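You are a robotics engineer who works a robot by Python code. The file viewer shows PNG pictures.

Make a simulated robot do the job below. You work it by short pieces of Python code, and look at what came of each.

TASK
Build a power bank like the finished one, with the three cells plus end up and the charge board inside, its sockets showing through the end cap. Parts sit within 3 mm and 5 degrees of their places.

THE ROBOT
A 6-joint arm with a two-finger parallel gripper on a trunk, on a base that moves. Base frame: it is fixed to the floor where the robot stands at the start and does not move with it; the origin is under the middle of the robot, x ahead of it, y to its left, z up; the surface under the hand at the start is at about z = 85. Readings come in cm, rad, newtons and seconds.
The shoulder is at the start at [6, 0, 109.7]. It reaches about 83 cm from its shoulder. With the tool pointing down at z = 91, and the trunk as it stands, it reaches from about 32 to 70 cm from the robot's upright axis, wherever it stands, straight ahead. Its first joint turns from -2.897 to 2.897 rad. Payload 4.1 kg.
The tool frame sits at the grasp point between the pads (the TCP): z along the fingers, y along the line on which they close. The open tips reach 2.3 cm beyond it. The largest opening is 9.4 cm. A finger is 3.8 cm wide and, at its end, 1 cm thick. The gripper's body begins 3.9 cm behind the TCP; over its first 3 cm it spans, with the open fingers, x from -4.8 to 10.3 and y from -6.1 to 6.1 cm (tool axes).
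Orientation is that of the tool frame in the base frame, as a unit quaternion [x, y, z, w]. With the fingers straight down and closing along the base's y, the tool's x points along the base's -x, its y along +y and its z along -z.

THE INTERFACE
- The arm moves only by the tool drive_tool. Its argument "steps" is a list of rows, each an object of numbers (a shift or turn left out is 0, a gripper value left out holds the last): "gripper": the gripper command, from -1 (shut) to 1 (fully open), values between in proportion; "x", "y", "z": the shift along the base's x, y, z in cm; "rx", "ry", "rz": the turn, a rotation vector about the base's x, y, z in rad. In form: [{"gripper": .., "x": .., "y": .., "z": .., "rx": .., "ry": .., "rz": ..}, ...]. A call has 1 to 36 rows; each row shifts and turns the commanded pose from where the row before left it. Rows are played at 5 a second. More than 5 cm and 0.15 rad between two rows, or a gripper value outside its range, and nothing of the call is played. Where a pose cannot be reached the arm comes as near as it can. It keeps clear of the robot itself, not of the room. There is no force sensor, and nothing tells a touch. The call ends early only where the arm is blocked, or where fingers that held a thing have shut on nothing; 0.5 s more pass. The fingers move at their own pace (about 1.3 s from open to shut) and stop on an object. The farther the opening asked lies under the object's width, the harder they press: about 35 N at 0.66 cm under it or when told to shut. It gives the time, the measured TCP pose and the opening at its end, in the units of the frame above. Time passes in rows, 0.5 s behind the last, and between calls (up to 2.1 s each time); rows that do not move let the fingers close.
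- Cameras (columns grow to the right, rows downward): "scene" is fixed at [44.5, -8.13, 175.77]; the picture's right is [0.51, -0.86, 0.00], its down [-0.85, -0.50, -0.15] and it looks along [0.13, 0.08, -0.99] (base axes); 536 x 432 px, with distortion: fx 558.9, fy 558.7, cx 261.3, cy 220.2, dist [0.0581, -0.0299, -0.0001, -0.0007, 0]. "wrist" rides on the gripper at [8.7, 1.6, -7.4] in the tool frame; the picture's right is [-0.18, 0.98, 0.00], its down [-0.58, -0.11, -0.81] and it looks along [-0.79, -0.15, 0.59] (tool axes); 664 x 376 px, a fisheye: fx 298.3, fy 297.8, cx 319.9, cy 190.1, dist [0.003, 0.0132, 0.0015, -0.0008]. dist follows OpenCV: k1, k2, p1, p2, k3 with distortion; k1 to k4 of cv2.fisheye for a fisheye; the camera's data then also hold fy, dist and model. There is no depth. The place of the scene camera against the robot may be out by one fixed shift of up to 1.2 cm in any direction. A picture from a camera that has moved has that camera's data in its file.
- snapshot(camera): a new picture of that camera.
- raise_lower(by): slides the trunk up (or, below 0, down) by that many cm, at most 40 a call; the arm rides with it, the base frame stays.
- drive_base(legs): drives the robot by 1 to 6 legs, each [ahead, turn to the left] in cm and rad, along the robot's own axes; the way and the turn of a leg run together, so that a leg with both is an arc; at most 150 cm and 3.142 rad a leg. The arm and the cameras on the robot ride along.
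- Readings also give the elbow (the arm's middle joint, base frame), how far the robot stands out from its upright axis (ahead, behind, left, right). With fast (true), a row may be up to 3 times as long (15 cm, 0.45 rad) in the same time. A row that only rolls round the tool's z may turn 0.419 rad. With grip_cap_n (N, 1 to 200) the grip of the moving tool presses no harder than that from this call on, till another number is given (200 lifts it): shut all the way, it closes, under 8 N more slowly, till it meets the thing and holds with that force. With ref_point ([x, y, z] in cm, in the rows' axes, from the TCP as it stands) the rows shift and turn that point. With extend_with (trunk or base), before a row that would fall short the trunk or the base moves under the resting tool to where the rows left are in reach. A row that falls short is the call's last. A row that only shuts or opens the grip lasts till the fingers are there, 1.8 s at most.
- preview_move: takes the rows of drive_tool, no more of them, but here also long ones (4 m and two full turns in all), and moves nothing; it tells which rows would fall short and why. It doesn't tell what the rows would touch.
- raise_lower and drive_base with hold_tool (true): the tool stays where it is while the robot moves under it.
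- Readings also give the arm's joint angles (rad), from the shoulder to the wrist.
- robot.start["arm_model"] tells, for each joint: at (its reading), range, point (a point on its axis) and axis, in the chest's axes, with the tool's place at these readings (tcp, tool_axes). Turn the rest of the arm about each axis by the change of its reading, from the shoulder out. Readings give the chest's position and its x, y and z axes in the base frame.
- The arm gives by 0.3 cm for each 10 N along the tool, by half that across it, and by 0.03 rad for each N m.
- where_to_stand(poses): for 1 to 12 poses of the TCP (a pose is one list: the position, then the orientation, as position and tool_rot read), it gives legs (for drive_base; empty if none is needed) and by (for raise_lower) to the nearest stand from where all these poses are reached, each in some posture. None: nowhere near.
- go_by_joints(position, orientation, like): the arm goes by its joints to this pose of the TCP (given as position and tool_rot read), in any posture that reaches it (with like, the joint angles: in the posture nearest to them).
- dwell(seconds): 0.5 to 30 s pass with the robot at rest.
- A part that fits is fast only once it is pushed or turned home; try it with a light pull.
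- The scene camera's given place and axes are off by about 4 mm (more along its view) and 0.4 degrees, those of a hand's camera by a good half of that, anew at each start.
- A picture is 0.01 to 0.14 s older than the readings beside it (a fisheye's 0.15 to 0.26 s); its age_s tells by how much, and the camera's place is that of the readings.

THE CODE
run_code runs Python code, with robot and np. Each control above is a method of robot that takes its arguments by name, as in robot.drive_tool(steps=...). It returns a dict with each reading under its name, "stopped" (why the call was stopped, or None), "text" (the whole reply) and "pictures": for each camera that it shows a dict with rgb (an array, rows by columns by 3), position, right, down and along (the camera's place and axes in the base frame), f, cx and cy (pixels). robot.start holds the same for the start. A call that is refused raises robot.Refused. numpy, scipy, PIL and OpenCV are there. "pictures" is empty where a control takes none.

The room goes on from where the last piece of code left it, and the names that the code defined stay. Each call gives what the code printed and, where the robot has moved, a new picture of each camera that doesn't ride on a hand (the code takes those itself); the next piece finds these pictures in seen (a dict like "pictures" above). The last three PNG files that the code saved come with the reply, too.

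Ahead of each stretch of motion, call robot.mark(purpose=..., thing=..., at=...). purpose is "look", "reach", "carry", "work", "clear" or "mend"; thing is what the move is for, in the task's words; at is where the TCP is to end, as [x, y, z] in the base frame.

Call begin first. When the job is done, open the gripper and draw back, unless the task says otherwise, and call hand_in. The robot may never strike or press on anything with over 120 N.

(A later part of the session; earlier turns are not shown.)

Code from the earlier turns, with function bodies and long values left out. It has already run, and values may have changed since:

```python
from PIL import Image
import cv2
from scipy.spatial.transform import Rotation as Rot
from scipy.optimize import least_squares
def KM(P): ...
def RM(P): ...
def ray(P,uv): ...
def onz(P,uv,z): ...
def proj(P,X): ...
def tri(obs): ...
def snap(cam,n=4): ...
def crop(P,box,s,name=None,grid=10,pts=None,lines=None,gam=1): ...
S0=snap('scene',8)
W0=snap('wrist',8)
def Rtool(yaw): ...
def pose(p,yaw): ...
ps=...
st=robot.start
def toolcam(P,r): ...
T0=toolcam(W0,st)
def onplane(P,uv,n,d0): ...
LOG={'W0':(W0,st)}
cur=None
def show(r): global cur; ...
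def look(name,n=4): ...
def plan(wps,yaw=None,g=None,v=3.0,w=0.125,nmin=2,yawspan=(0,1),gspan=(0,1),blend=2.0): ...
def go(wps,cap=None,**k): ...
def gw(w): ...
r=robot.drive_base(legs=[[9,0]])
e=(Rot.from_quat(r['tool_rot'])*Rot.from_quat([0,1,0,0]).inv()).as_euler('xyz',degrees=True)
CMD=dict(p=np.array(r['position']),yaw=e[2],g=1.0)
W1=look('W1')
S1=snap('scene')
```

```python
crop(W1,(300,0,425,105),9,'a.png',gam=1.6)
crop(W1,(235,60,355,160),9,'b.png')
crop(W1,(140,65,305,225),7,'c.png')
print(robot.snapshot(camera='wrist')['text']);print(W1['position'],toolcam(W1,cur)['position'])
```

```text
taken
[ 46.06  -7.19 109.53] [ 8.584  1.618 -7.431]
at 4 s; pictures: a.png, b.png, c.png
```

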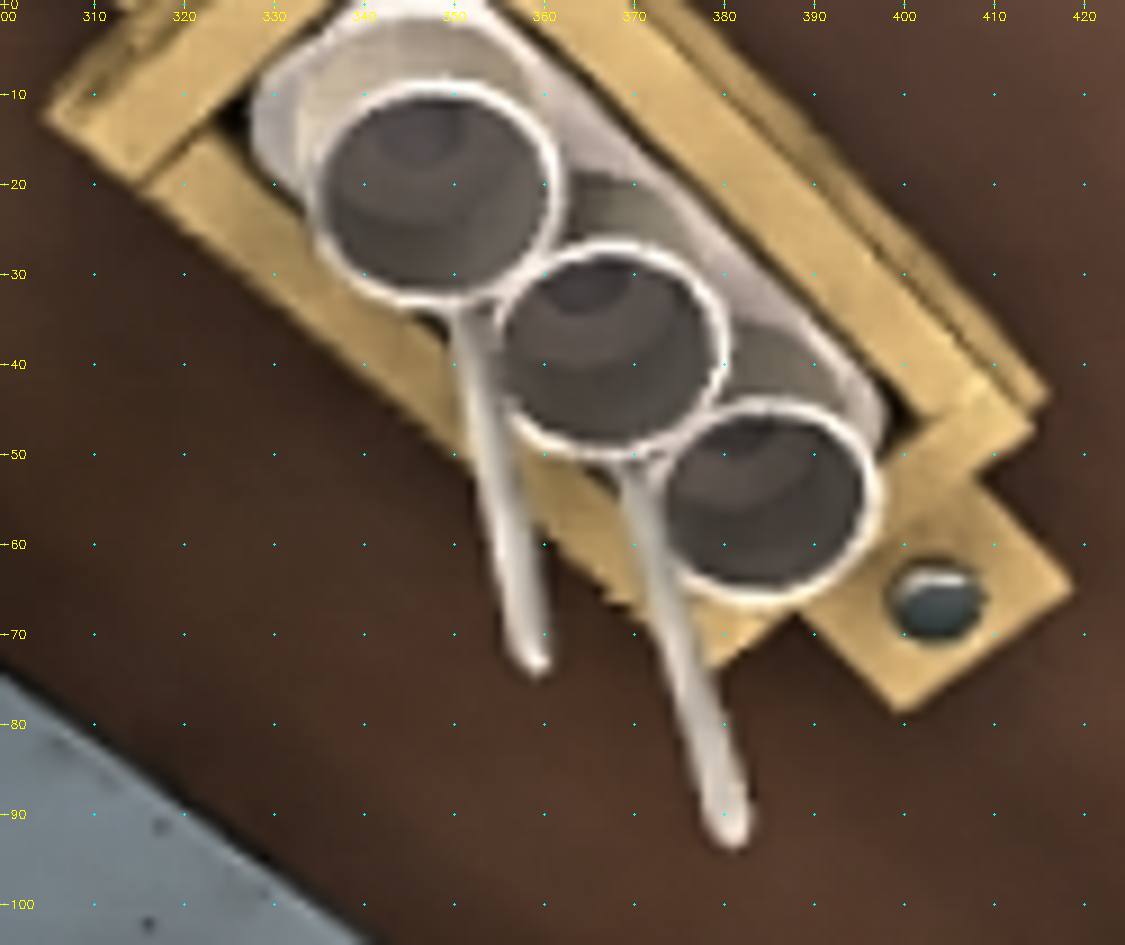

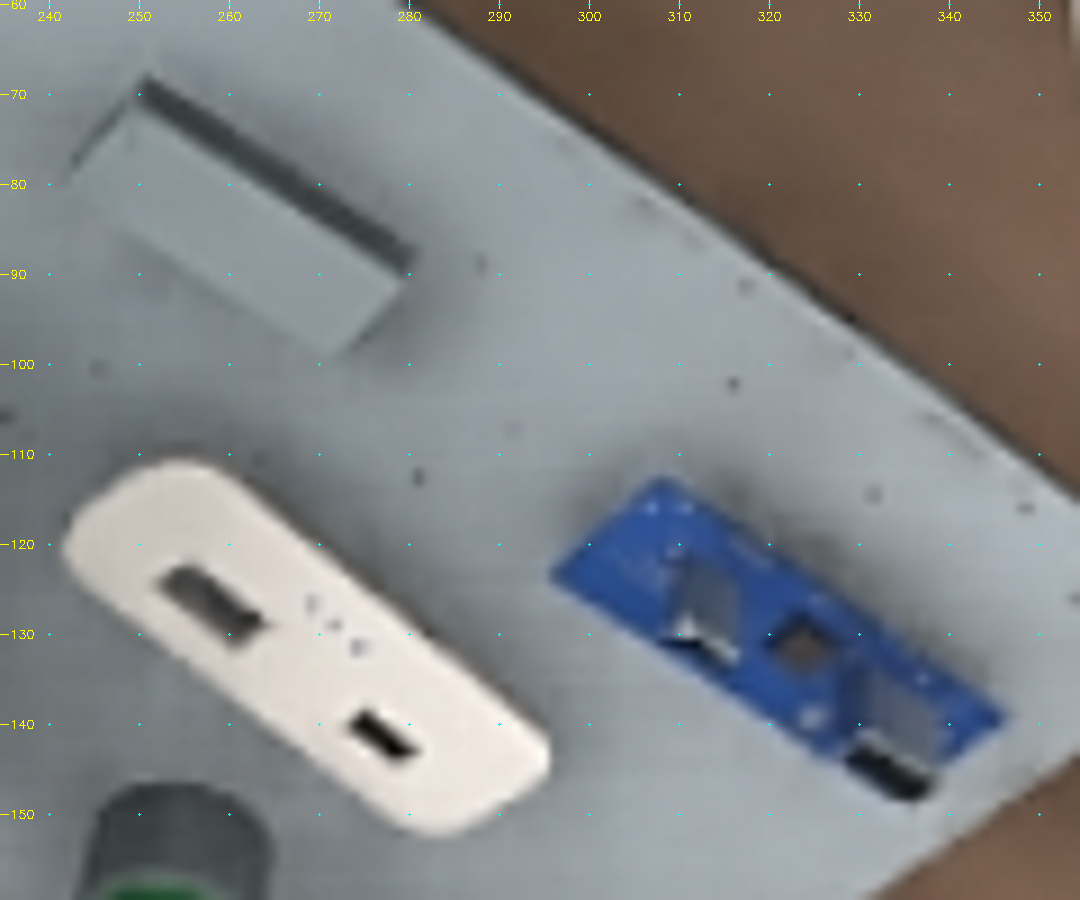

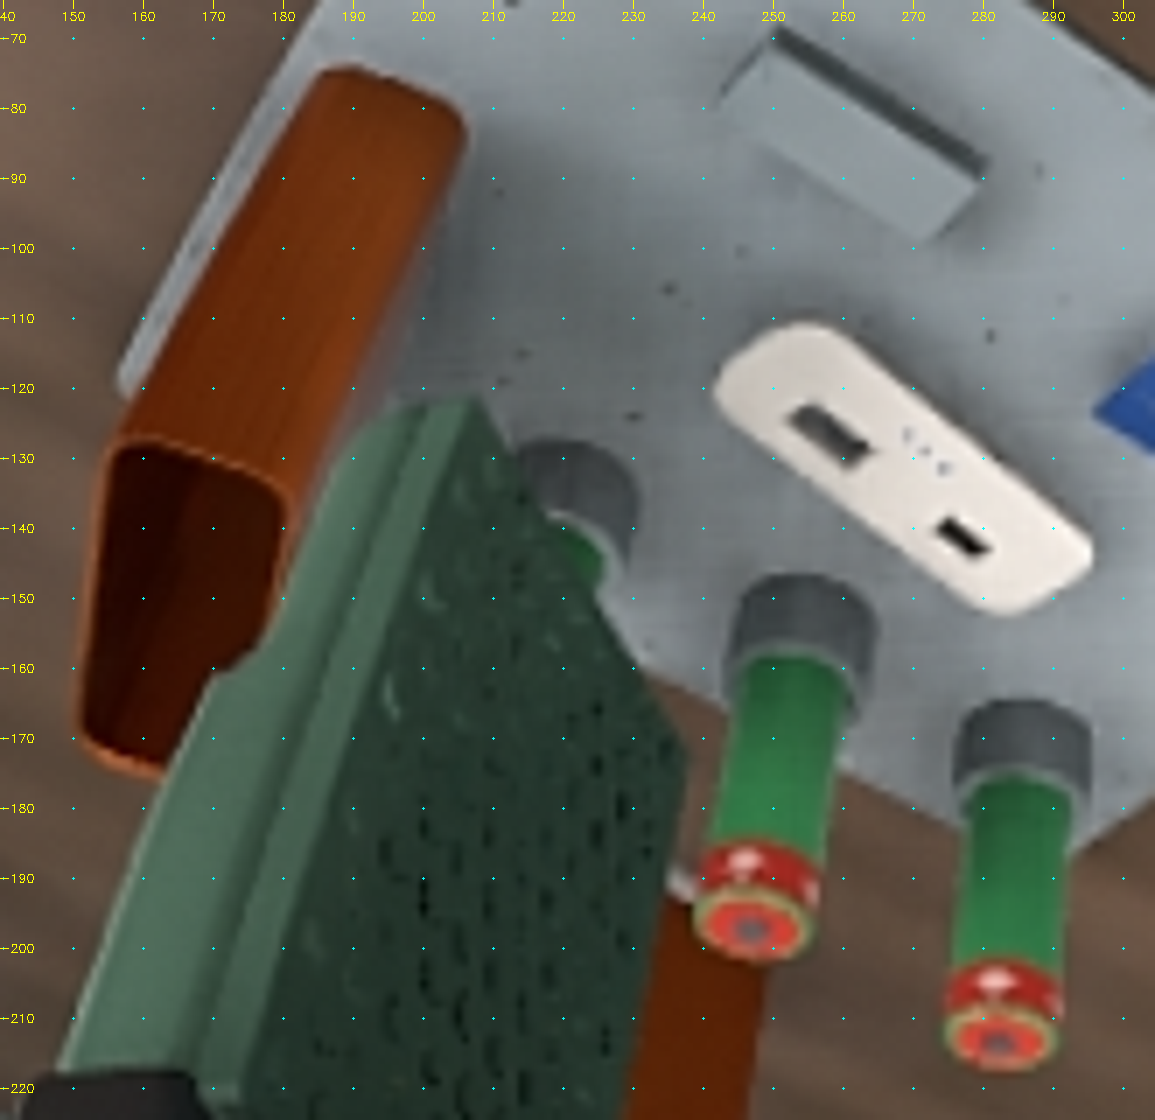

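```python
def toolpose(P):
    Rc=RM(P).T; Rt=Rc@RM(T0)
    U,_,V=np.linalg.svd(Rt);Rt=U@V
    return P['position']-Rt@T0['position'],Rt
def rpy(Rt): return (Rot.from_matrix(Rt)*Rot.from_quat([0,1,0,0]).inv()).as_euler('xyz',degrees=True)
W1b=snap('wrist',8)
for P in (W0,W1,W1b):
    p,R=toolpose(P);print(P['position'],p,rpy(R))
print(np.abs(W1b['rgb'].astype(int)-W1['rgb']).mean())
print(cv2.phaseCorrelate(W1['rgb'][0:160,235:420].mean(2),W1b['rgb'][0:160,235:420].mean(2)))
OBS={
'c2':{'S0':(342.2,143.8),'W0':(421.8,185),'W1':(246.9,197.2)},
'c1':{'S0':(323.4,120),'W1':(282.2,213.5)},
'c3':{'S0':(361.2,168.1),'W0':(398.5,181.3)},
's1':{'S0':(230.9,208.3),'W0':(482.3,85.5),'W1':(403.5,66.4)},
's2':{'S0':(271.7,263),'W0':(423.2,65)},
'cup1':{'S0':(243.2,222.8),'W0':(471.5,89),'W1':(384.6,55.2)},
'cup2':{'S0':(251.2,233.2),'W0':(460.3,84.8),'W1':(367.0,38.5)},
'cup3':{'S0':(258.8,243.8),'W0':(448.8,81),'W1':(347.9,21.2)},
'p1':{'W0':(477.3,114.5),'W1':(381,91.7)},
'p2':{'W0':(466.5,111),'W1':(358.8,72.7)},
'blk':{'S0':(316.5,222),'W0':(404,117),'W1':(249.8,71.5)},
'b1':{'S0':(270.3,159),'W1':(347,139.3)},
'b3':{'S0':(300.3,179),'W1':(295.3,123.5)},
'b4':{'S0':(290.3,186),'W1':(308,112.2)},
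'usbA':{'S0':(278.6,161.3),'W1':(333.4,145.6)},
'usbC':{'S0':(289.8,175.6),'W1':(312.3,131.9)},
'capA':{'S0':(324.6,181.2),'W0':(415,143.7),'W1':(258.1,126.8)},
'capC':{'S0':(316.2,165.7),'W1':(277,141.5)},
}
PIC={'S0':S0,'W0':W0,'W1':W1b}
for n,o in OBS.items(): print(n,*tri([(PIC[k],v) for k,v in o.items()]))
```

```text
[ 28.5  -16.81 123.14] [ 37.26 -18.47 115.67] [ 0.     0.    -0.115]
[ 46.06  -7.19 109.53] [ 54.441  -4.207 102.036] [-0.094  0.173 30.314]
[ 46.06  -7.19 109.53] [ 54.441  -4.207 102.036] [-0.094  0.173 30.314]
6.631004069469367
((-0.004766193542323549, -0.0023765659911134662), 0.9993667387444863)
c2 [72.49  -6.13  91.777] [array([-0.7, -0.5]), array([0.7, 0. ]), array([-2.3, -0.9])]
c1 [74.265 -1.718 91.881] [array([-1. , -0.3]), array([-1.4, -0.1])]
c3 [ 70.562 -10.665  91.778] [array([-0.1,  0. ]), array([-0.1,  0. ])]
s1 [55.786  4.242 85.947] [array([ 0. , -0.3]), array([0.3, 0.6]), array([-0.1, -1.6])]
s2 [51.392 -5.998 85.839] [array([-0.1,  0. ]), array([-0.2,  0.1])]
cup1 [54.427  1.05  88.566] [array([-0.2, -0.3]), array([0.2, 0.6]), array([-0.6, -1.8])]
cup2 [53.668 -0.831 88.437] [array([-0.4, -0.5]), array([0.3, 0.7]), array([-0.9, -2.4])]
cup3 [52.865 -2.715 88.435] [array([-0.3, -0.7]), array([0.3, 0.7]), array([-1. , -2.8])]
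p1 [55.107  0.212 93.431] [array([ 0.4, -0.1]), array([-0.9, -0.2])]
p2 [54.279 -1.695 93.509] [array([-0.1,  0. ]), array([ 0.3, -0. ])]
blk [60.904 -8.77  86.18 ] [array([-0.6, -1.1]), array([0.7, 0.4]), array([-2.6, -2.6])]
b1 [65.956  2.896 86.474] [array([-0.8, -0. ]), array([-1.2,  0.1])]
b3 [65.519 -3.002 86.64 ] [array([-0.9, -0.3]), array([-1.6, -0.2])]
b4 [63.677 -2.22  86.671] [array([-0.7, -0.1]), array([-1.2, -0.1])]
usbA [65.973  1.333 87.948] [array([-0.6, -0. ]), array([-0.9,  0. ])]
usbC [64.808 -1.378 88.066] [array([-0.8, -0.1]), array([-1.4, -0.1])]
capA [67.376 -6.613 86.256] [array([-0.6, -0.6]), array([0.7, 0.2]), array([-2.2, -1.3])]
capC [68.847 -4.12  86.391] [array([-0.9, -0.3]), array([-1.5, -0.2])]
at 4 s; pictures: none, as the robot has not moved
```

```python
robot.mark(purpose='reach',thing='cell',at=[70.55,-10.67,91.5])
go([(66,-9,100),(70.6,-10.6,95.8)],yaw=66.7,g=gw(4.2),blend=4)
W2=look('W2',6);PIC['W2']=W2
p,R=toolpose(W2);print(p,rpy(R))
crop(W2,(0,0,664,376),2,'a.png',grid=0,pts=proj(W2,[(70.56,-10.665,91.78),(72.47,-6.26,91.78),(74.3,-1.86,91.78)]))
```

```text
9 rows
t 6.0 pos [70.35, -10.68, 96.07] rpy [ 0.159  0.032 66.999] w 4.18 stopped None cmd [ 70.6 -10.6  95.8] 66.7 chest [9.04, 0.09, 109.69]
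[ 70.297 -10.713  95.889] [ 0.008  0.134 66.857]
at 6 s; pictures: scene, a.png
```

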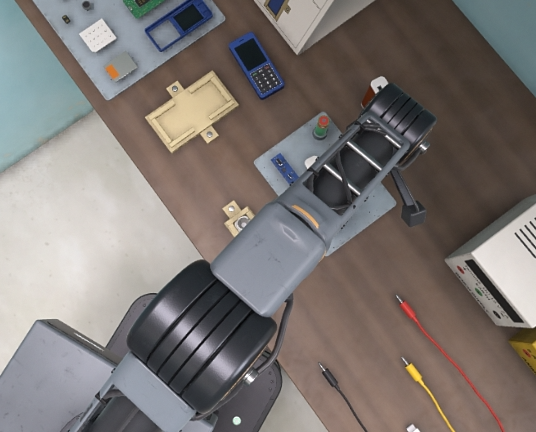

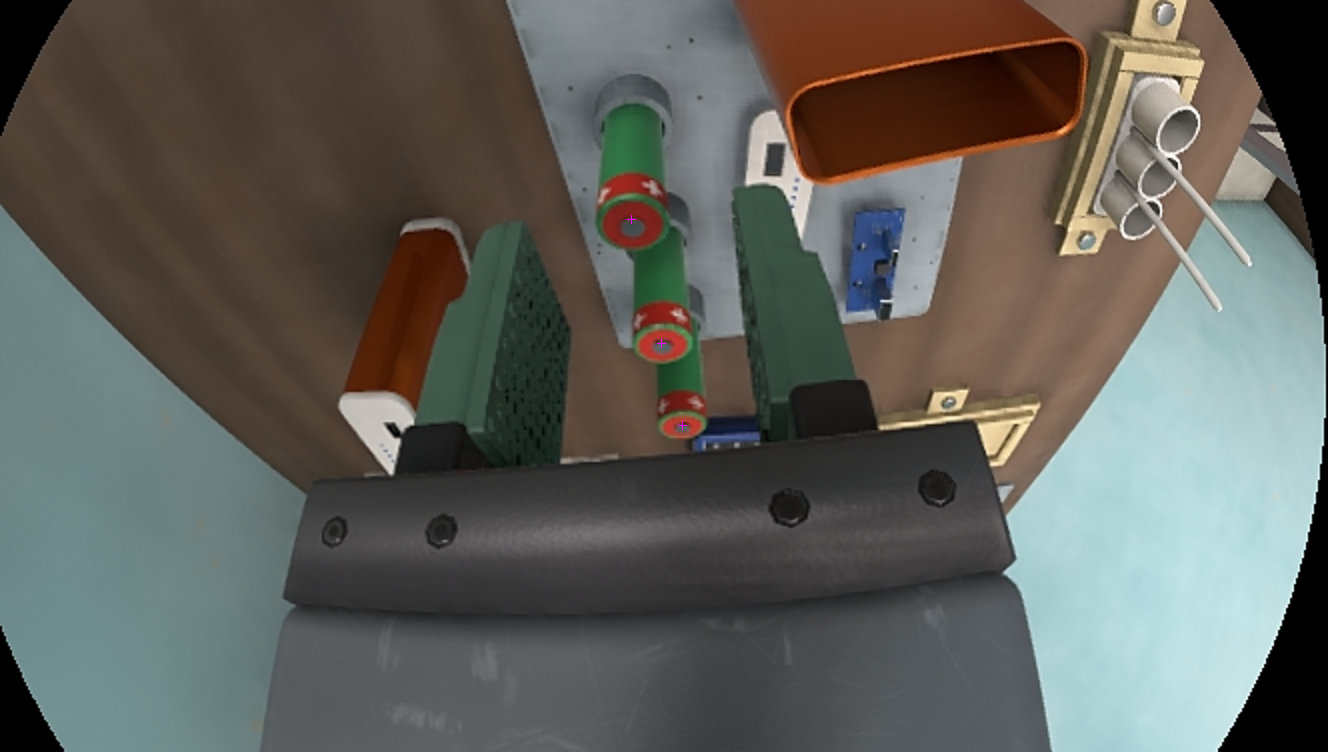

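```python
crop(W2,(520,0,635,165),7,'a.png')
crop(W2,(275,10,375,230),5,'b.png')
crop(W2,(365,50,490,170),9,'c.png')
```

```text
at 6 s; pictures: a.png, b.png, c.png
```

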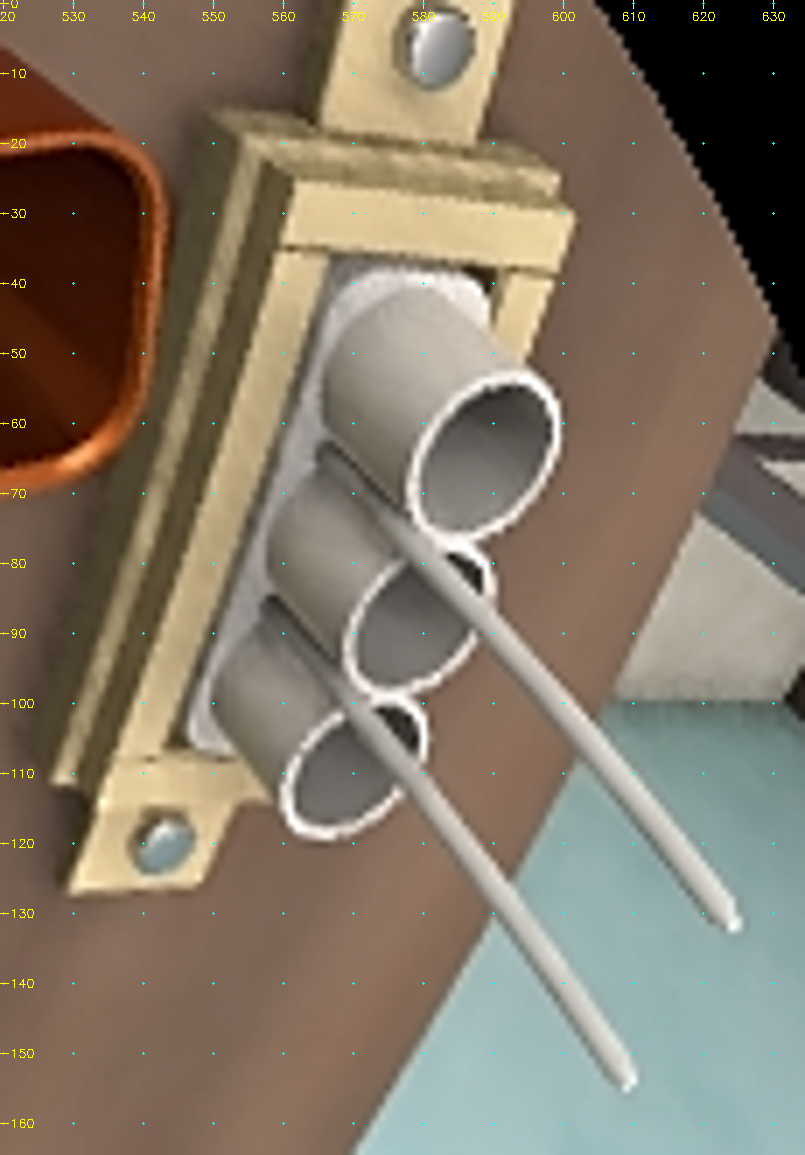

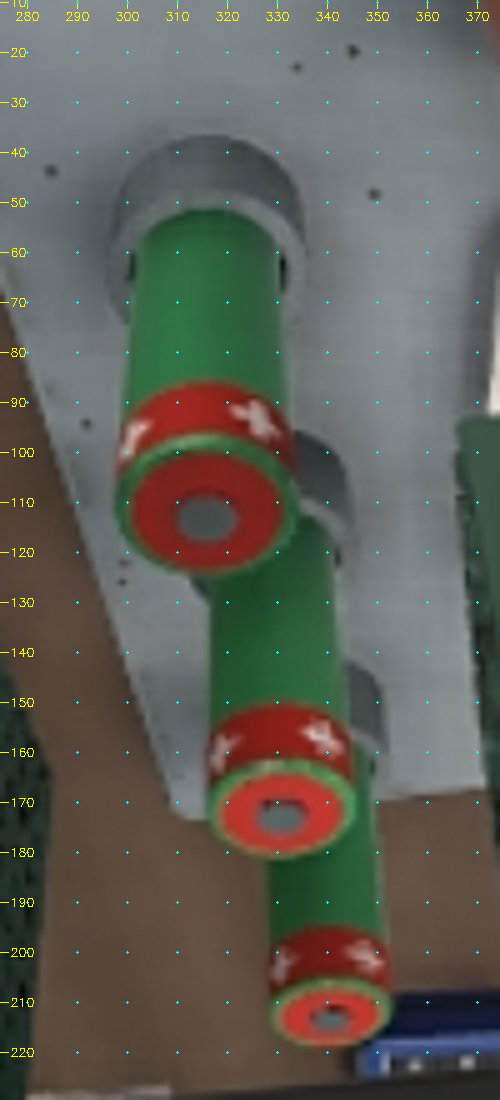

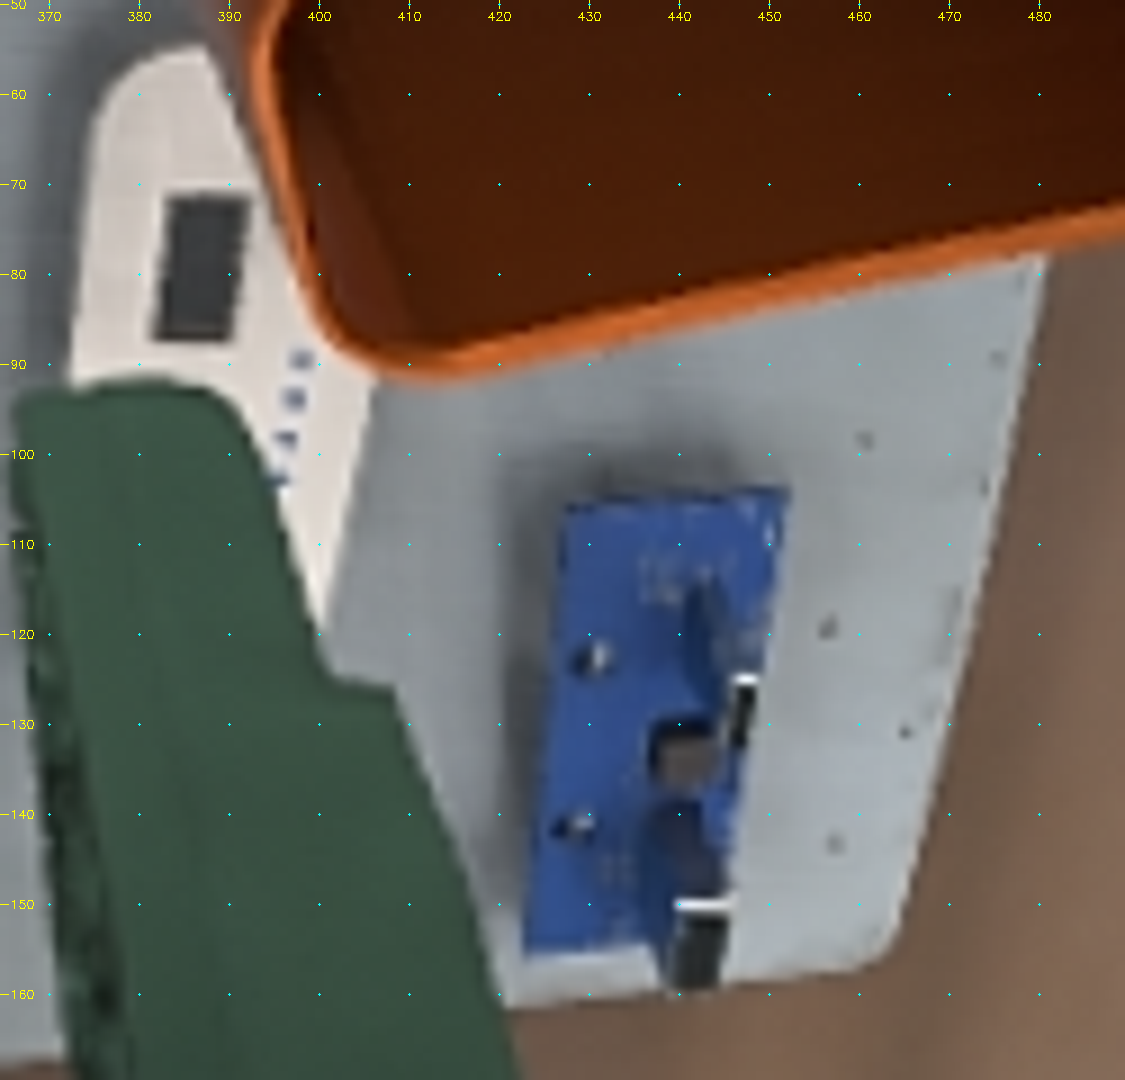

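```python
for n,uv in {'c3':(315.8,113.2),'c2':(330.8,173),'c1':(340.5,213.8),'s1':(543,120),'s2':(581.8,6.3),'cup3':(588.9,64.8),'cup2':(579.6,88),'cup1':(570.2,108.9),'p2':(624.3,131.6),'p1':(609.2,154),'b3':(427.3,106),'b4':(452.3,103.8),'usbA':(442.2,154.8),'usbC':(446.8,128.8),'capA':(386.8,79.4)}.items(): OBS[n]['W2']=uv
OBS['b2']={'S0':(279.8,152.3),'W2':(422.6,155.8)}
OBS['tabA']={'S0':(233.3,199.3),'W1':(399.8,79),'W2':(529,127.3),'W0':(482.7,92.5)}
OBS['tabB']={'S0':(221.3,208),'W1':(419,64.7),'W2':(548.3,126),'W0':(490,81.7)}
OBS['p1']['W1']=(381,92.5);OBS['p2']['W1']=(359,73.4);OBS['p1']['W0']=(477.5,115);OBS['p2']['W0']=(466.6,111.4)
from scipy import ndimage as ndi
def dot(P,uv,r=2):
    g=P['rgb'].astype(float).mean(2);d=ndi.median_filter(g,7)-g
    u,v=int(round(uv[0])),int(round(uv[1]));s=ndi.gaussian_filter(d,.7)[v-r:v+r+1,u-r:u+r+1]
    j,i=np.unravel_index(s.argmax(),s.shape);u+=i-r;v+=j-r
    w=np.clip(d[v-2:v+3,u-2:u+3]-0.25*d[v,u],0,None);yy,xx=np.mgrid[-2:3,-2:3]
    return (u+(w*xx).sum()/w.sum(),v+(w*yy).sum()/w.sum()),d[v,u]
for k,L in {'W2':[(285,44),(349.5,48.3),(334,23),(345,20),(292,94.3),(456.5,119.3),(465,131),(460.7,98.5),(457.3,143.3)],'W1':[(316,102.2),(281,112.5),(317.3,91.2),(331.6,114.5),(348.4,116),(235,105.8),(230,124),(212.7,64.5),(288,89)],'S0':[(337,230.5),(285,190),(299,203),(277,179.3),(264,167),(352,195.5),(344,185.3),(367.3,176.3),(329,144)]}.items():
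    for uv in L:
        q,a=dot(PIC[k],uv);print(k,np.round(q,2),round(a),onz(PIC[k],q,85.3)[0,:2])
```

```text
W2 [284.71  43.68] 46 [ 71.985 -12.217]
W2 [349.41  48.45] 53 [68.694 -9.584]
W2 [333.91  23.05] 49 [ 68.574 -11.679]
W2 [345.2   19.83] 64 [ 67.867 -11.499]
W2 [291.76  94.28] 52 [74.103 -8.637]
W2 [456.55 119.41] 37 [64.029  0.38 ]
W2 [465.11 130.97] 60 [63.638  2.111]
W2 [460.69  98.42] 24 [63.123 -1.625]
W2 [457.35 143.37] 35 [64.68   3.286]
W1 [316.   102.22] 41 [63.202 -1.453]
W1 [281.   112.52] 33 [65.644 -4.432]
W1 [317.36  91.39] 22 [61.898 -1.771]
W1 [331.64 114.52] 19 [64.162  0.599]
W1 [348.52 116.  ] 32 [63.725  2.319]
W1 [235.19 105.78] 26 [66.194 -9.23 ]
W1 [230.09 124.  ] 31 [68.888 -9.413]
W1 [212.67  64.65] 50 [ 61.84  -12.159]
W1 [288.06  88.89] 20 [62.54  -4.546]
S0 [337.  230.6] 50 [ 61.412 -12.533]
S0 [285. 190.] 44 [62.978 -1.827]
S0 [299. 203.] 39 [62.253 -4.908]
S0 [277.   179.41] 29 [63.856  0.212]
S0 [264. 167.] 36 [64.588  3.136]
S0 [352.   195.72] 20 [ 67.723 -11.828]
S0 [343.95 185.25] 22 [68.594 -9.827]
S0 [364.08 174.04] 5 [ 71.931 -11.773]
S0 [329.18 144.32] 21 [73.449 -4.294]
at 6 s; pictures: none, as the robot has not moved
```

```python
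crop(W2,(200,95,300,240),8,'a.png',gam=.7)
crop(W2,(350,80,450,225),8,'b.png',gam=.7)
crop(W2,(360,0,560,110),6,'c.png',gam=.6)
```

```text
at 6 s; pictures: a.png, b.png, c.png
```

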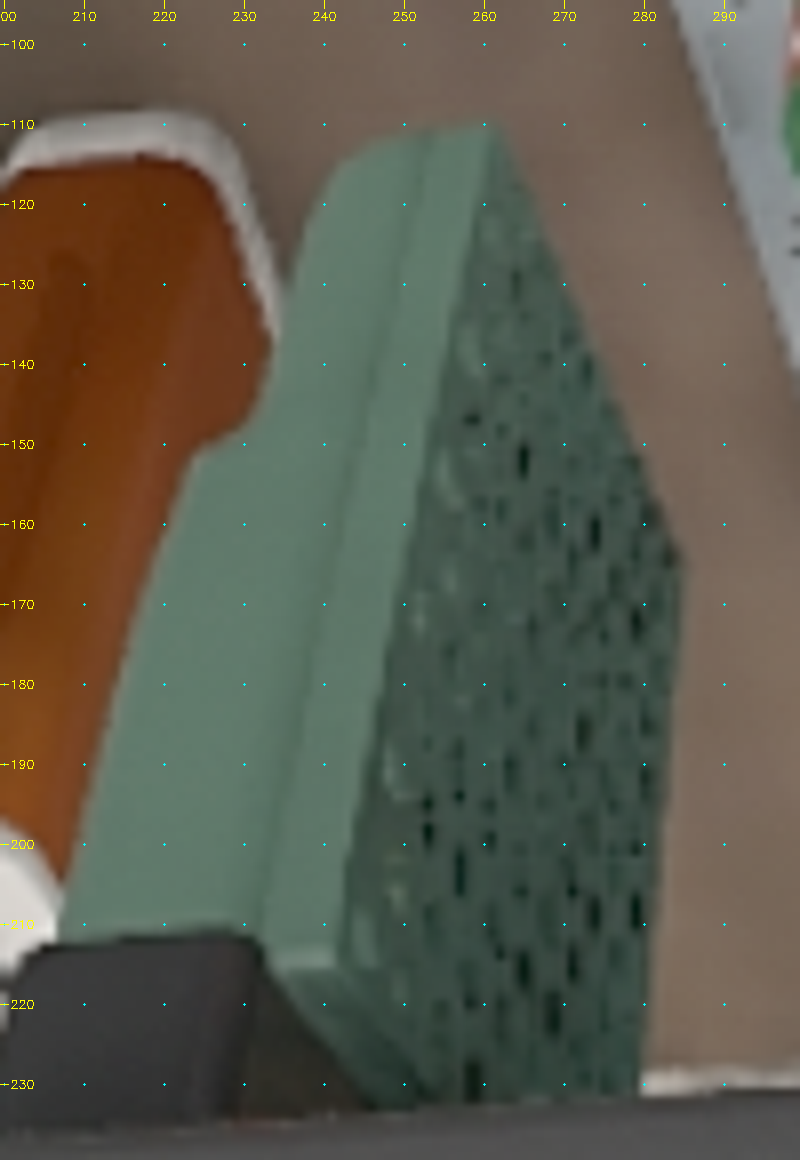

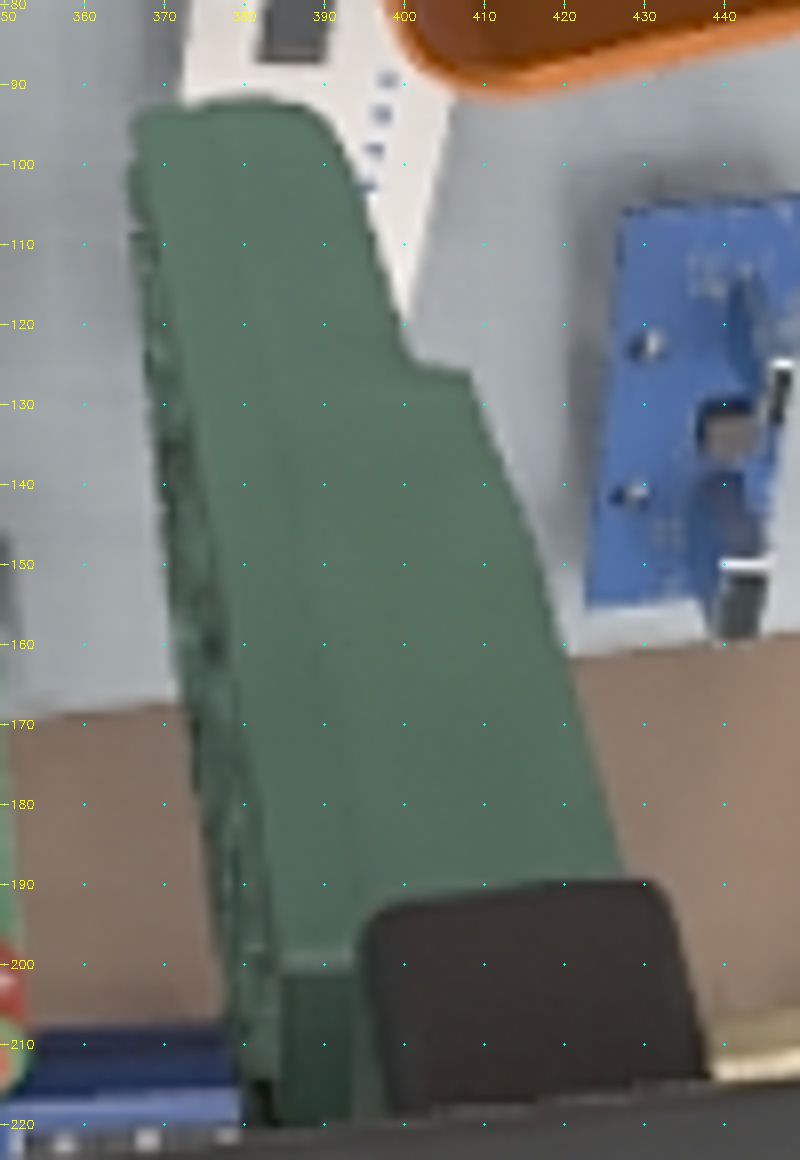

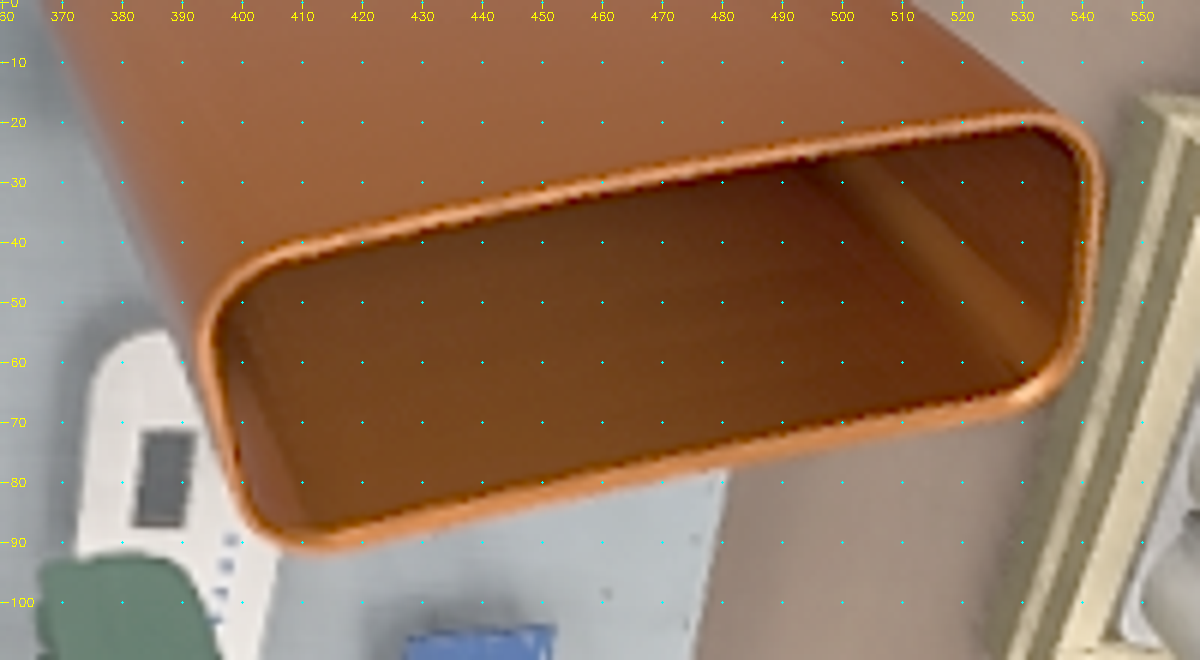

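```python
OBS.update({
'd1':{'W2':(349.41,48.45),'W1':(230.09,124),'S0':(343.95,185.25)},
'd2':{'W2':(345.2,19.83),'S0':(352,195.72)},
'd3':{'W2':(456.55,119.41),'W1':(331.64,114.52),'S0':(277,179.41)},
'd4':{'W2':(465.11,130.97),'W1':(348.52,116)},
'd5':{'W2':(460.69,98.42),'W1':(316,102.22),'S0':(285,190)},
'd6':{'W2':(457.35,143.37),'S0':(264,167)},
'd7':{'W1':(212.67,64.65),'S0':(337,230.6)},
'd8':{'W1':(288.06,88.89),'S0':(299,203)}})
# finger features: (name, sign, width, uv)
FING=[('tn',-1,9.39,(207.5,121.3)),('tf',-1,9.39,(238,172)),('hn',-1,9.39,(174,222)),('tn',1,9.39,(429.5,87.5)),('tf',1,9.39,(424,150)),('hn',1,9.39,(470.5,190.5)),
('tn',-1,4.18,(261.5,110)),('tf',-1,4.18,(285.3,165)),('hn',-1,4.18,(241.5,215)),('tn',1,4.18,(366.3,93.3)),('hn',1,4.18,(384.5,200.5))]
def mount(m):
    Q=dict(T0);R=Rot.from_rotvec(m[3:]).as_matrix()
    Q['position']=T0['position']+m[:3]
    for k in('right','down','along'):Q[k]=R@T0[k]
    return Q
def camat(P,m,p,Rt):
    T=mount(m);Q=dict(P);Q['position']=p+Rt@T['position']
    for k in('right','down','along'):Q[k]=Rt@T[k]
    Q['tp']=p;Q['tR']=Rt
    return Q
def adj(P,m,e):
    if P['model']=='fisheye':
        p,Rt=toolpose(P);return camat(P,m,p+e[:3],Rot.from_rotvec(e[3:]).as_matrix()@Rt)
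    Q=dict(P);R=Rot.from_rotvec(e[3:]).as_matrix();Q['position']=P['position']+e[:3]
    for k in('right','down','along'):Q[k]=R@P[k]
    return Q
def BA(verbose=True):
    global M,CAM,LM
    names=[n for n in OBS if len(OBS[n])>1];pk=list(PIC)
    X0=np.array([tri([(PIC[k],v) for k,v in OBS[n].items()])[0] for n in names])
    F0=np.array([1.8,2.15,1.8,-2.9,0.])
    x0=np.r_[np.zeros(6),F0,np.zeros(6*len(pk)),X0.ravel()]
    def un(x): return x[:6],x[6:11],x[11:11+6*len(pk)].reshape(-1,6),x[11+6*len(pk):].reshape(-1,3)
    def res(x,rep=False):
        m,F,E,X=un(x);r=[m[:3]/.2,m[3:]/np.radians(.25),[F[4]/.05]]
        T=mount(m)
        for n,s,w,uv in FING:
            a={'tn':(F[0],F[1]),'tf':(-F[0],F[1]),'hn':(F[2],F[3])}[n]
            d=proj(T,(a[0],s*(w/2+F[4]),a[1]))[0]-uv;r.append(d/.7)
            if rep:print(n,s,d)
        for k,e in zip(pk,E):
            Q=adj(PIC[k],m,e)
            r+=[e[:3]/.07,e[3:]/np.radians(.13)] if k[0]=='W' else [e[:3]/.7,e[3:]/np.radians(.4)]
            I=[i for i,n in enumerate(names) if k in OBS[n]]
            if not I: continue
            d=proj(Q,X[I])-np.array([OBS[names[i]][k] for i in I]);r.append(d.ravel()/.35)
            if rep:print(k,e[:3],np.degrees(e[3:]),'rms',d.std().round(2),[(names[i],dd.round(1)) for i,dd in zip(I,d) if np.abs(dd).max()>.8])
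        return np.concatenate(r)
    s=least_squares(res,x0,loss='soft_l1',f_scale=2,x_scale='jac')
    m,F,E,X=un(s.x);M=m;CAM={k:adj(PIC[k],m,e) for k,e in zip(pk,E)};LM=dict(zip(names,X))
    if verbose:
        res(s.x,True);print('mount',m[:3],np.degrees(m[3:]),'F',F)
        for n in names:print(n,LM[n])
BA()
```

```text
tn -1 [-0.161 -0.19 ]
tf -1 [-0.094  0.276]
hn -1 [ 0.235 -0.695]
tn 1 [-0.194 -0.032]
tf 1 [-0.192 -0.791]
hn 1 [ 0.585 -0.032]
tn -1 [ 0.235 -0.207]
tf -1 [-0.147  0.699]
hn -1 [0.138 0.325]
tn 1 [-0.551  0.439]
hn 1 [0.02  0.165]
S0 [0.026 0.09  0.052] [ 0.094 -0.079 -0.143] rms 0.13 []
W0 [ 0.024  0.019 -0.041] [-0.04  -0.068  0.296] rms 0.28 [('p2', array([-1. , -0.2]))]
W1 [-0.125 -0.055  0.056] [ 0.025 -0.033 -0.161] rms 0.13 []
W2 [ 0.08   0.033 -0.013] [-0.028  0.166 -0.111] rms 0.11 []
mount [ 0.168 -0.021  0.003] [-0.069 -0.091  0.19 ] F [ 1.83   2.29   1.827 -2.813  0.065]
c2 [72.675 -6.107 91.654]
c1 [74.586 -1.707 91.673]
c3 [ 70.763 -10.516  91.69 ]
s1 [56.008  4.5   85.434]
s2 [51.586 -5.769 85.477]
cup1 [54.641  1.29  87.976]
cup2 [53.811 -0.659 88.002]
cup3 [52.988 -2.585 88.008]
p1 [54.838  0.05  93.699]
p2 [54.018 -1.887 93.739]
blk [61.067 -8.714 85.879]
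b1 [66.346  3.101 85.859]
b3 [65.901 -2.916 85.993]
b4 [64.041 -2.115 85.976]
usbA [66.385  1.487 87.332]
usbC [65.217 -1.257 87.382]
capA [67.617 -6.572 85.926]
capC [69.201 -4.091 85.875]
b2 [68.12   2.249 85.992]
tabA [57.503  4.948 85.272]
tabB [55.312  5.875 85.265]
d1 [68.741 -9.657 85.246]
d2 [ 67.868 -11.64   85.406]
d3 [64.099  0.446 85.198]
d4 [63.712  2.218 85.168]
d5 [63.169 -1.586 85.186]
d6 [64.781  3.342 85.219]
d7 [ 61.553 -12.331  85.386]
d8 [62.458 -4.705 85.17 ]
at 6 s; pictures: none, as the robot has not moved
```

```python
EST=dict(p=CAM['W2']['tp'].copy(),yaw=rpy(CAM['W2']['tR'])[2]);print(EST,rpy(CAM['W2']['tR']))
def sync(p,yaw=None):
    CMD['p']=np.array(p,float)
    if yaw is not None: CMD['yaw']=yaw
def grip(g,cap=None):
    kw={} if cap is None else dict(grip_cap_n=cap)
    r=robot.drive_tool(steps=[dict(gripper=float(g))],**kw);CMD['g']=g;show(r);return r
sync(EST['p'],EST['yaw'])
go([(70.76,-10.52,94),(70.76,-10.52,91.3)],yaw=66.9,v=1.6)
grip(-1)
W3=look('W3');print(toolpose(W3)[0],rpy(toolpose(W3)[1]))
crop(W3,(150,0,500,260),3,'a.png',grid=0)
```

```text
{'p': array([ 70.377, -10.68 ,  95.876]), 'yaw': np.float64(66.74586096868427)} [ 0.15   0.225 66.746]
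4 rows
t 7.3 pos [70.91, -10.46, 91.37] rpy [ 0.159  0.033 66.744] w 4.18 stopped None cmd [ 70.76 -10.52  91.3 ] 66.9 chest [9.05, 0.09, 109.69]
t 8.2 pos [70.88, -10.45, 91.32] rpy [ 0.159  0.033 66.744] w 1.72 stopped None cmd [ 70.76 -10.52  91.3 ] 66.9 chest [9.05, 0.09, 109.69]
[ 70.896 -10.578  91.107] [ 0.033  0.143 66.678]
at 8 s; pictures: scene, a.png
```

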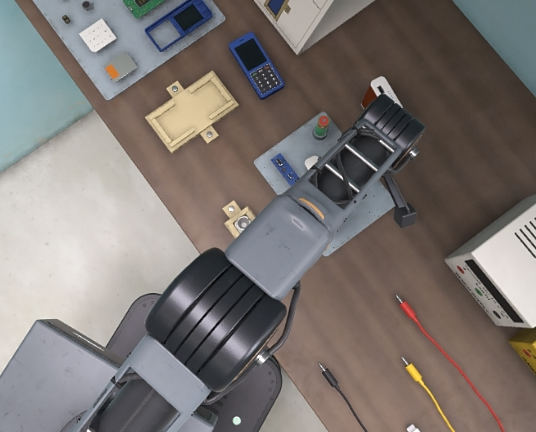

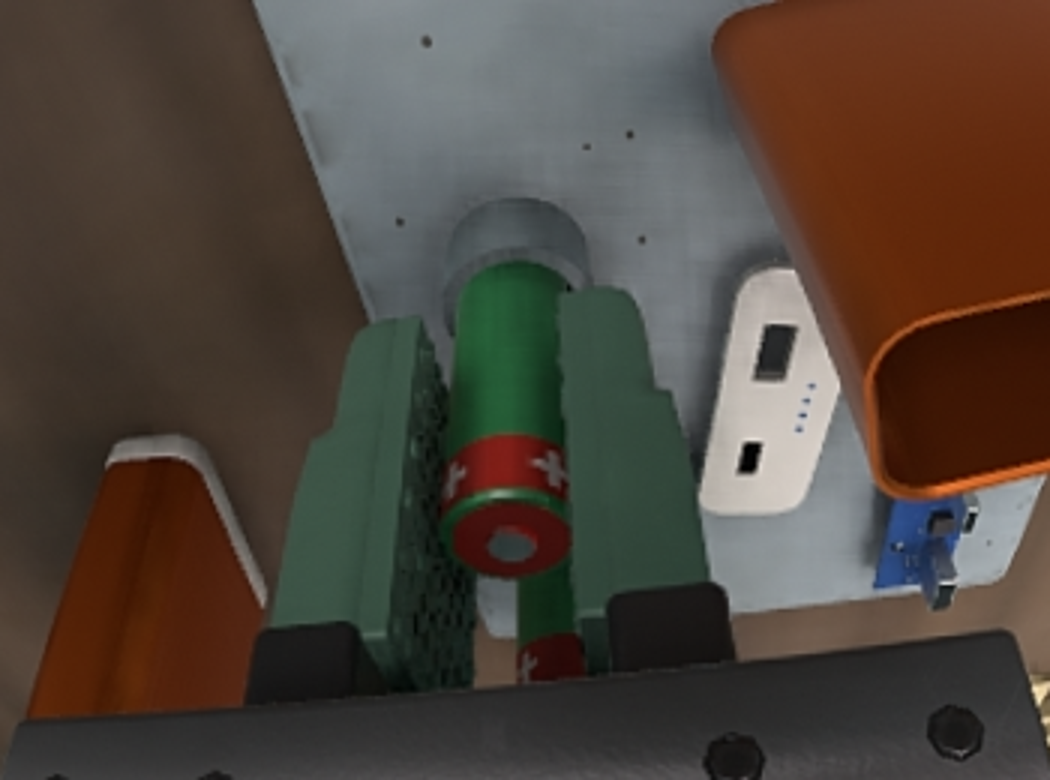

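```python
sync((70.86,-10.5,91.27),66.8)
robot.mark(purpose='carry',thing='cell',at=[54.64,1.29,92.0])
go([(70.86,-10.5,97.5),(60,-1.5,100.7),(54.64,1.29,100.7)],yaw=66.9,blend=3.0,v=2.8)
W4=look('W4',6);print(toolpose(W4)[0],rpy(toolpose(W4)[1]))
Q=adj(W4,M,np.zeros(6))
crop(W4,(0,0,664,376),2,'a.png',grid=0,pts=proj(Q,list(LM.values())))
crop(W4,(255,0,375,120),9,'b.png',pts=proj(Q,list(LM.values())))
```

```text
13 rows
t 11.1 pos [54.67, 1.22, 100.74] rpy [ 0.159  0.033 66.744] w 1.71 stopped None cmd [ 54.64   1.29 100.7 ] 66.9 chest [9.04, 0.1, 109.69]
[ 54.689   1.276 100.653] [ 0.016  0.172 66.662]
at 11 s; pictures: scene, a.png, b.png
```

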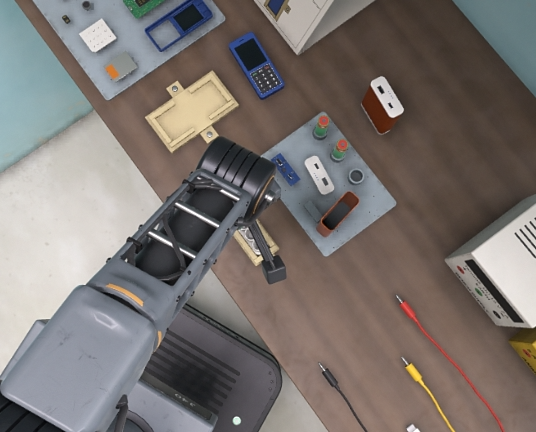

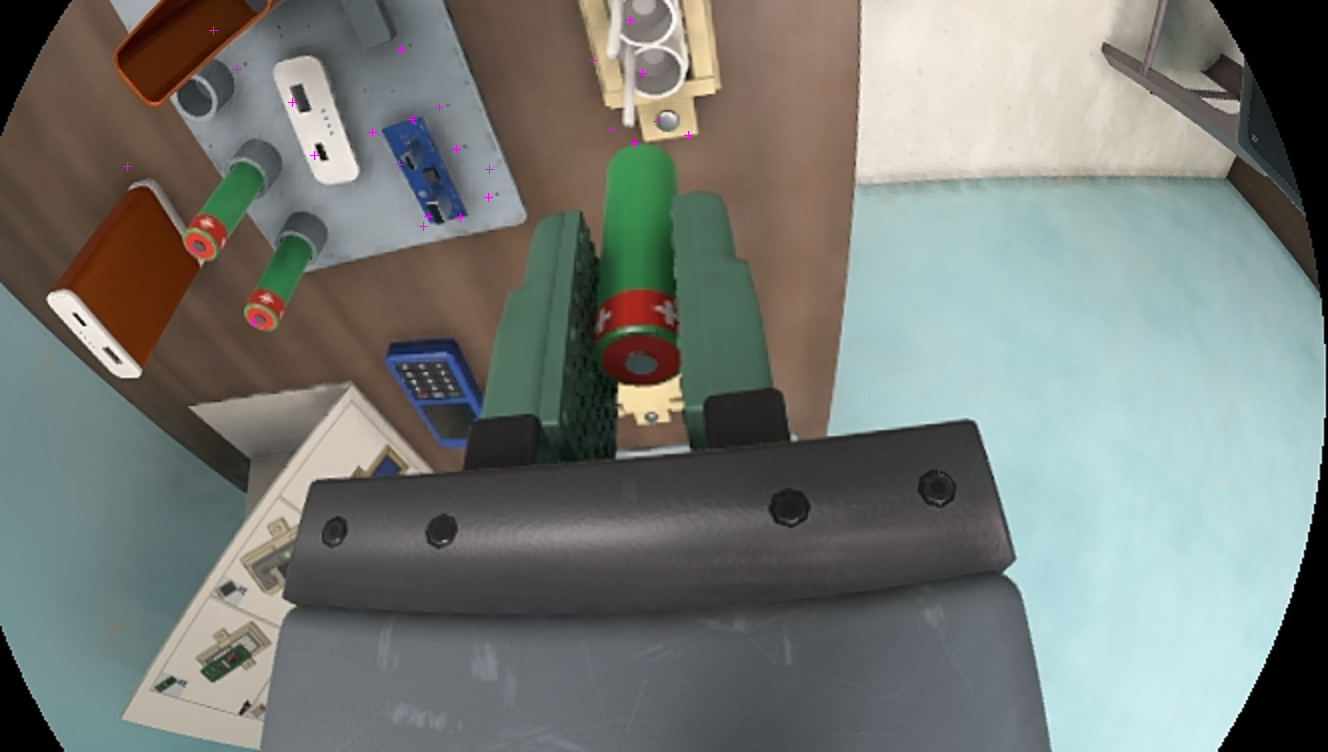

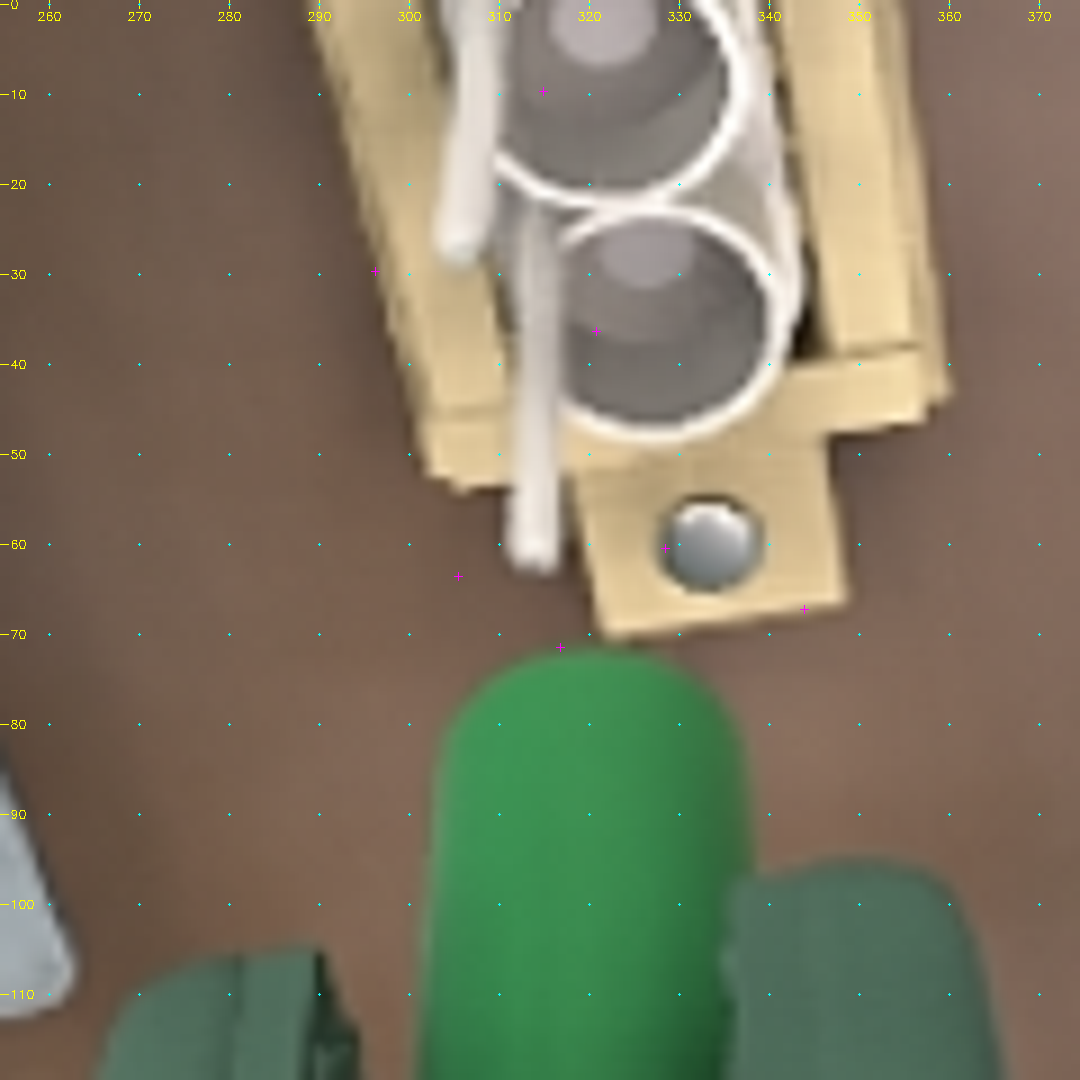

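```python
S4=snap('scene',8)
a=crop(S0,(290,140,410,265),5);b=crop(S4,(290,140,410,265),5)
Image.fromarray(np.hstack([a,b])).save('a.png')
W4b=snap('wrist',8)
print(toolpose(W4b)[0])
crop(W4b,(40,0,270,170),5,'b.png')
Q=adj(W3,M,np.zeros(6))
crop(W3,(0,0,664,376),2,'c.png',grid=0,pts=proj(Q,list(LM.values())))
```

```text
[ 54.689   1.276 100.653]
at 11 s; pictures: a.png, b.png, c.png
```

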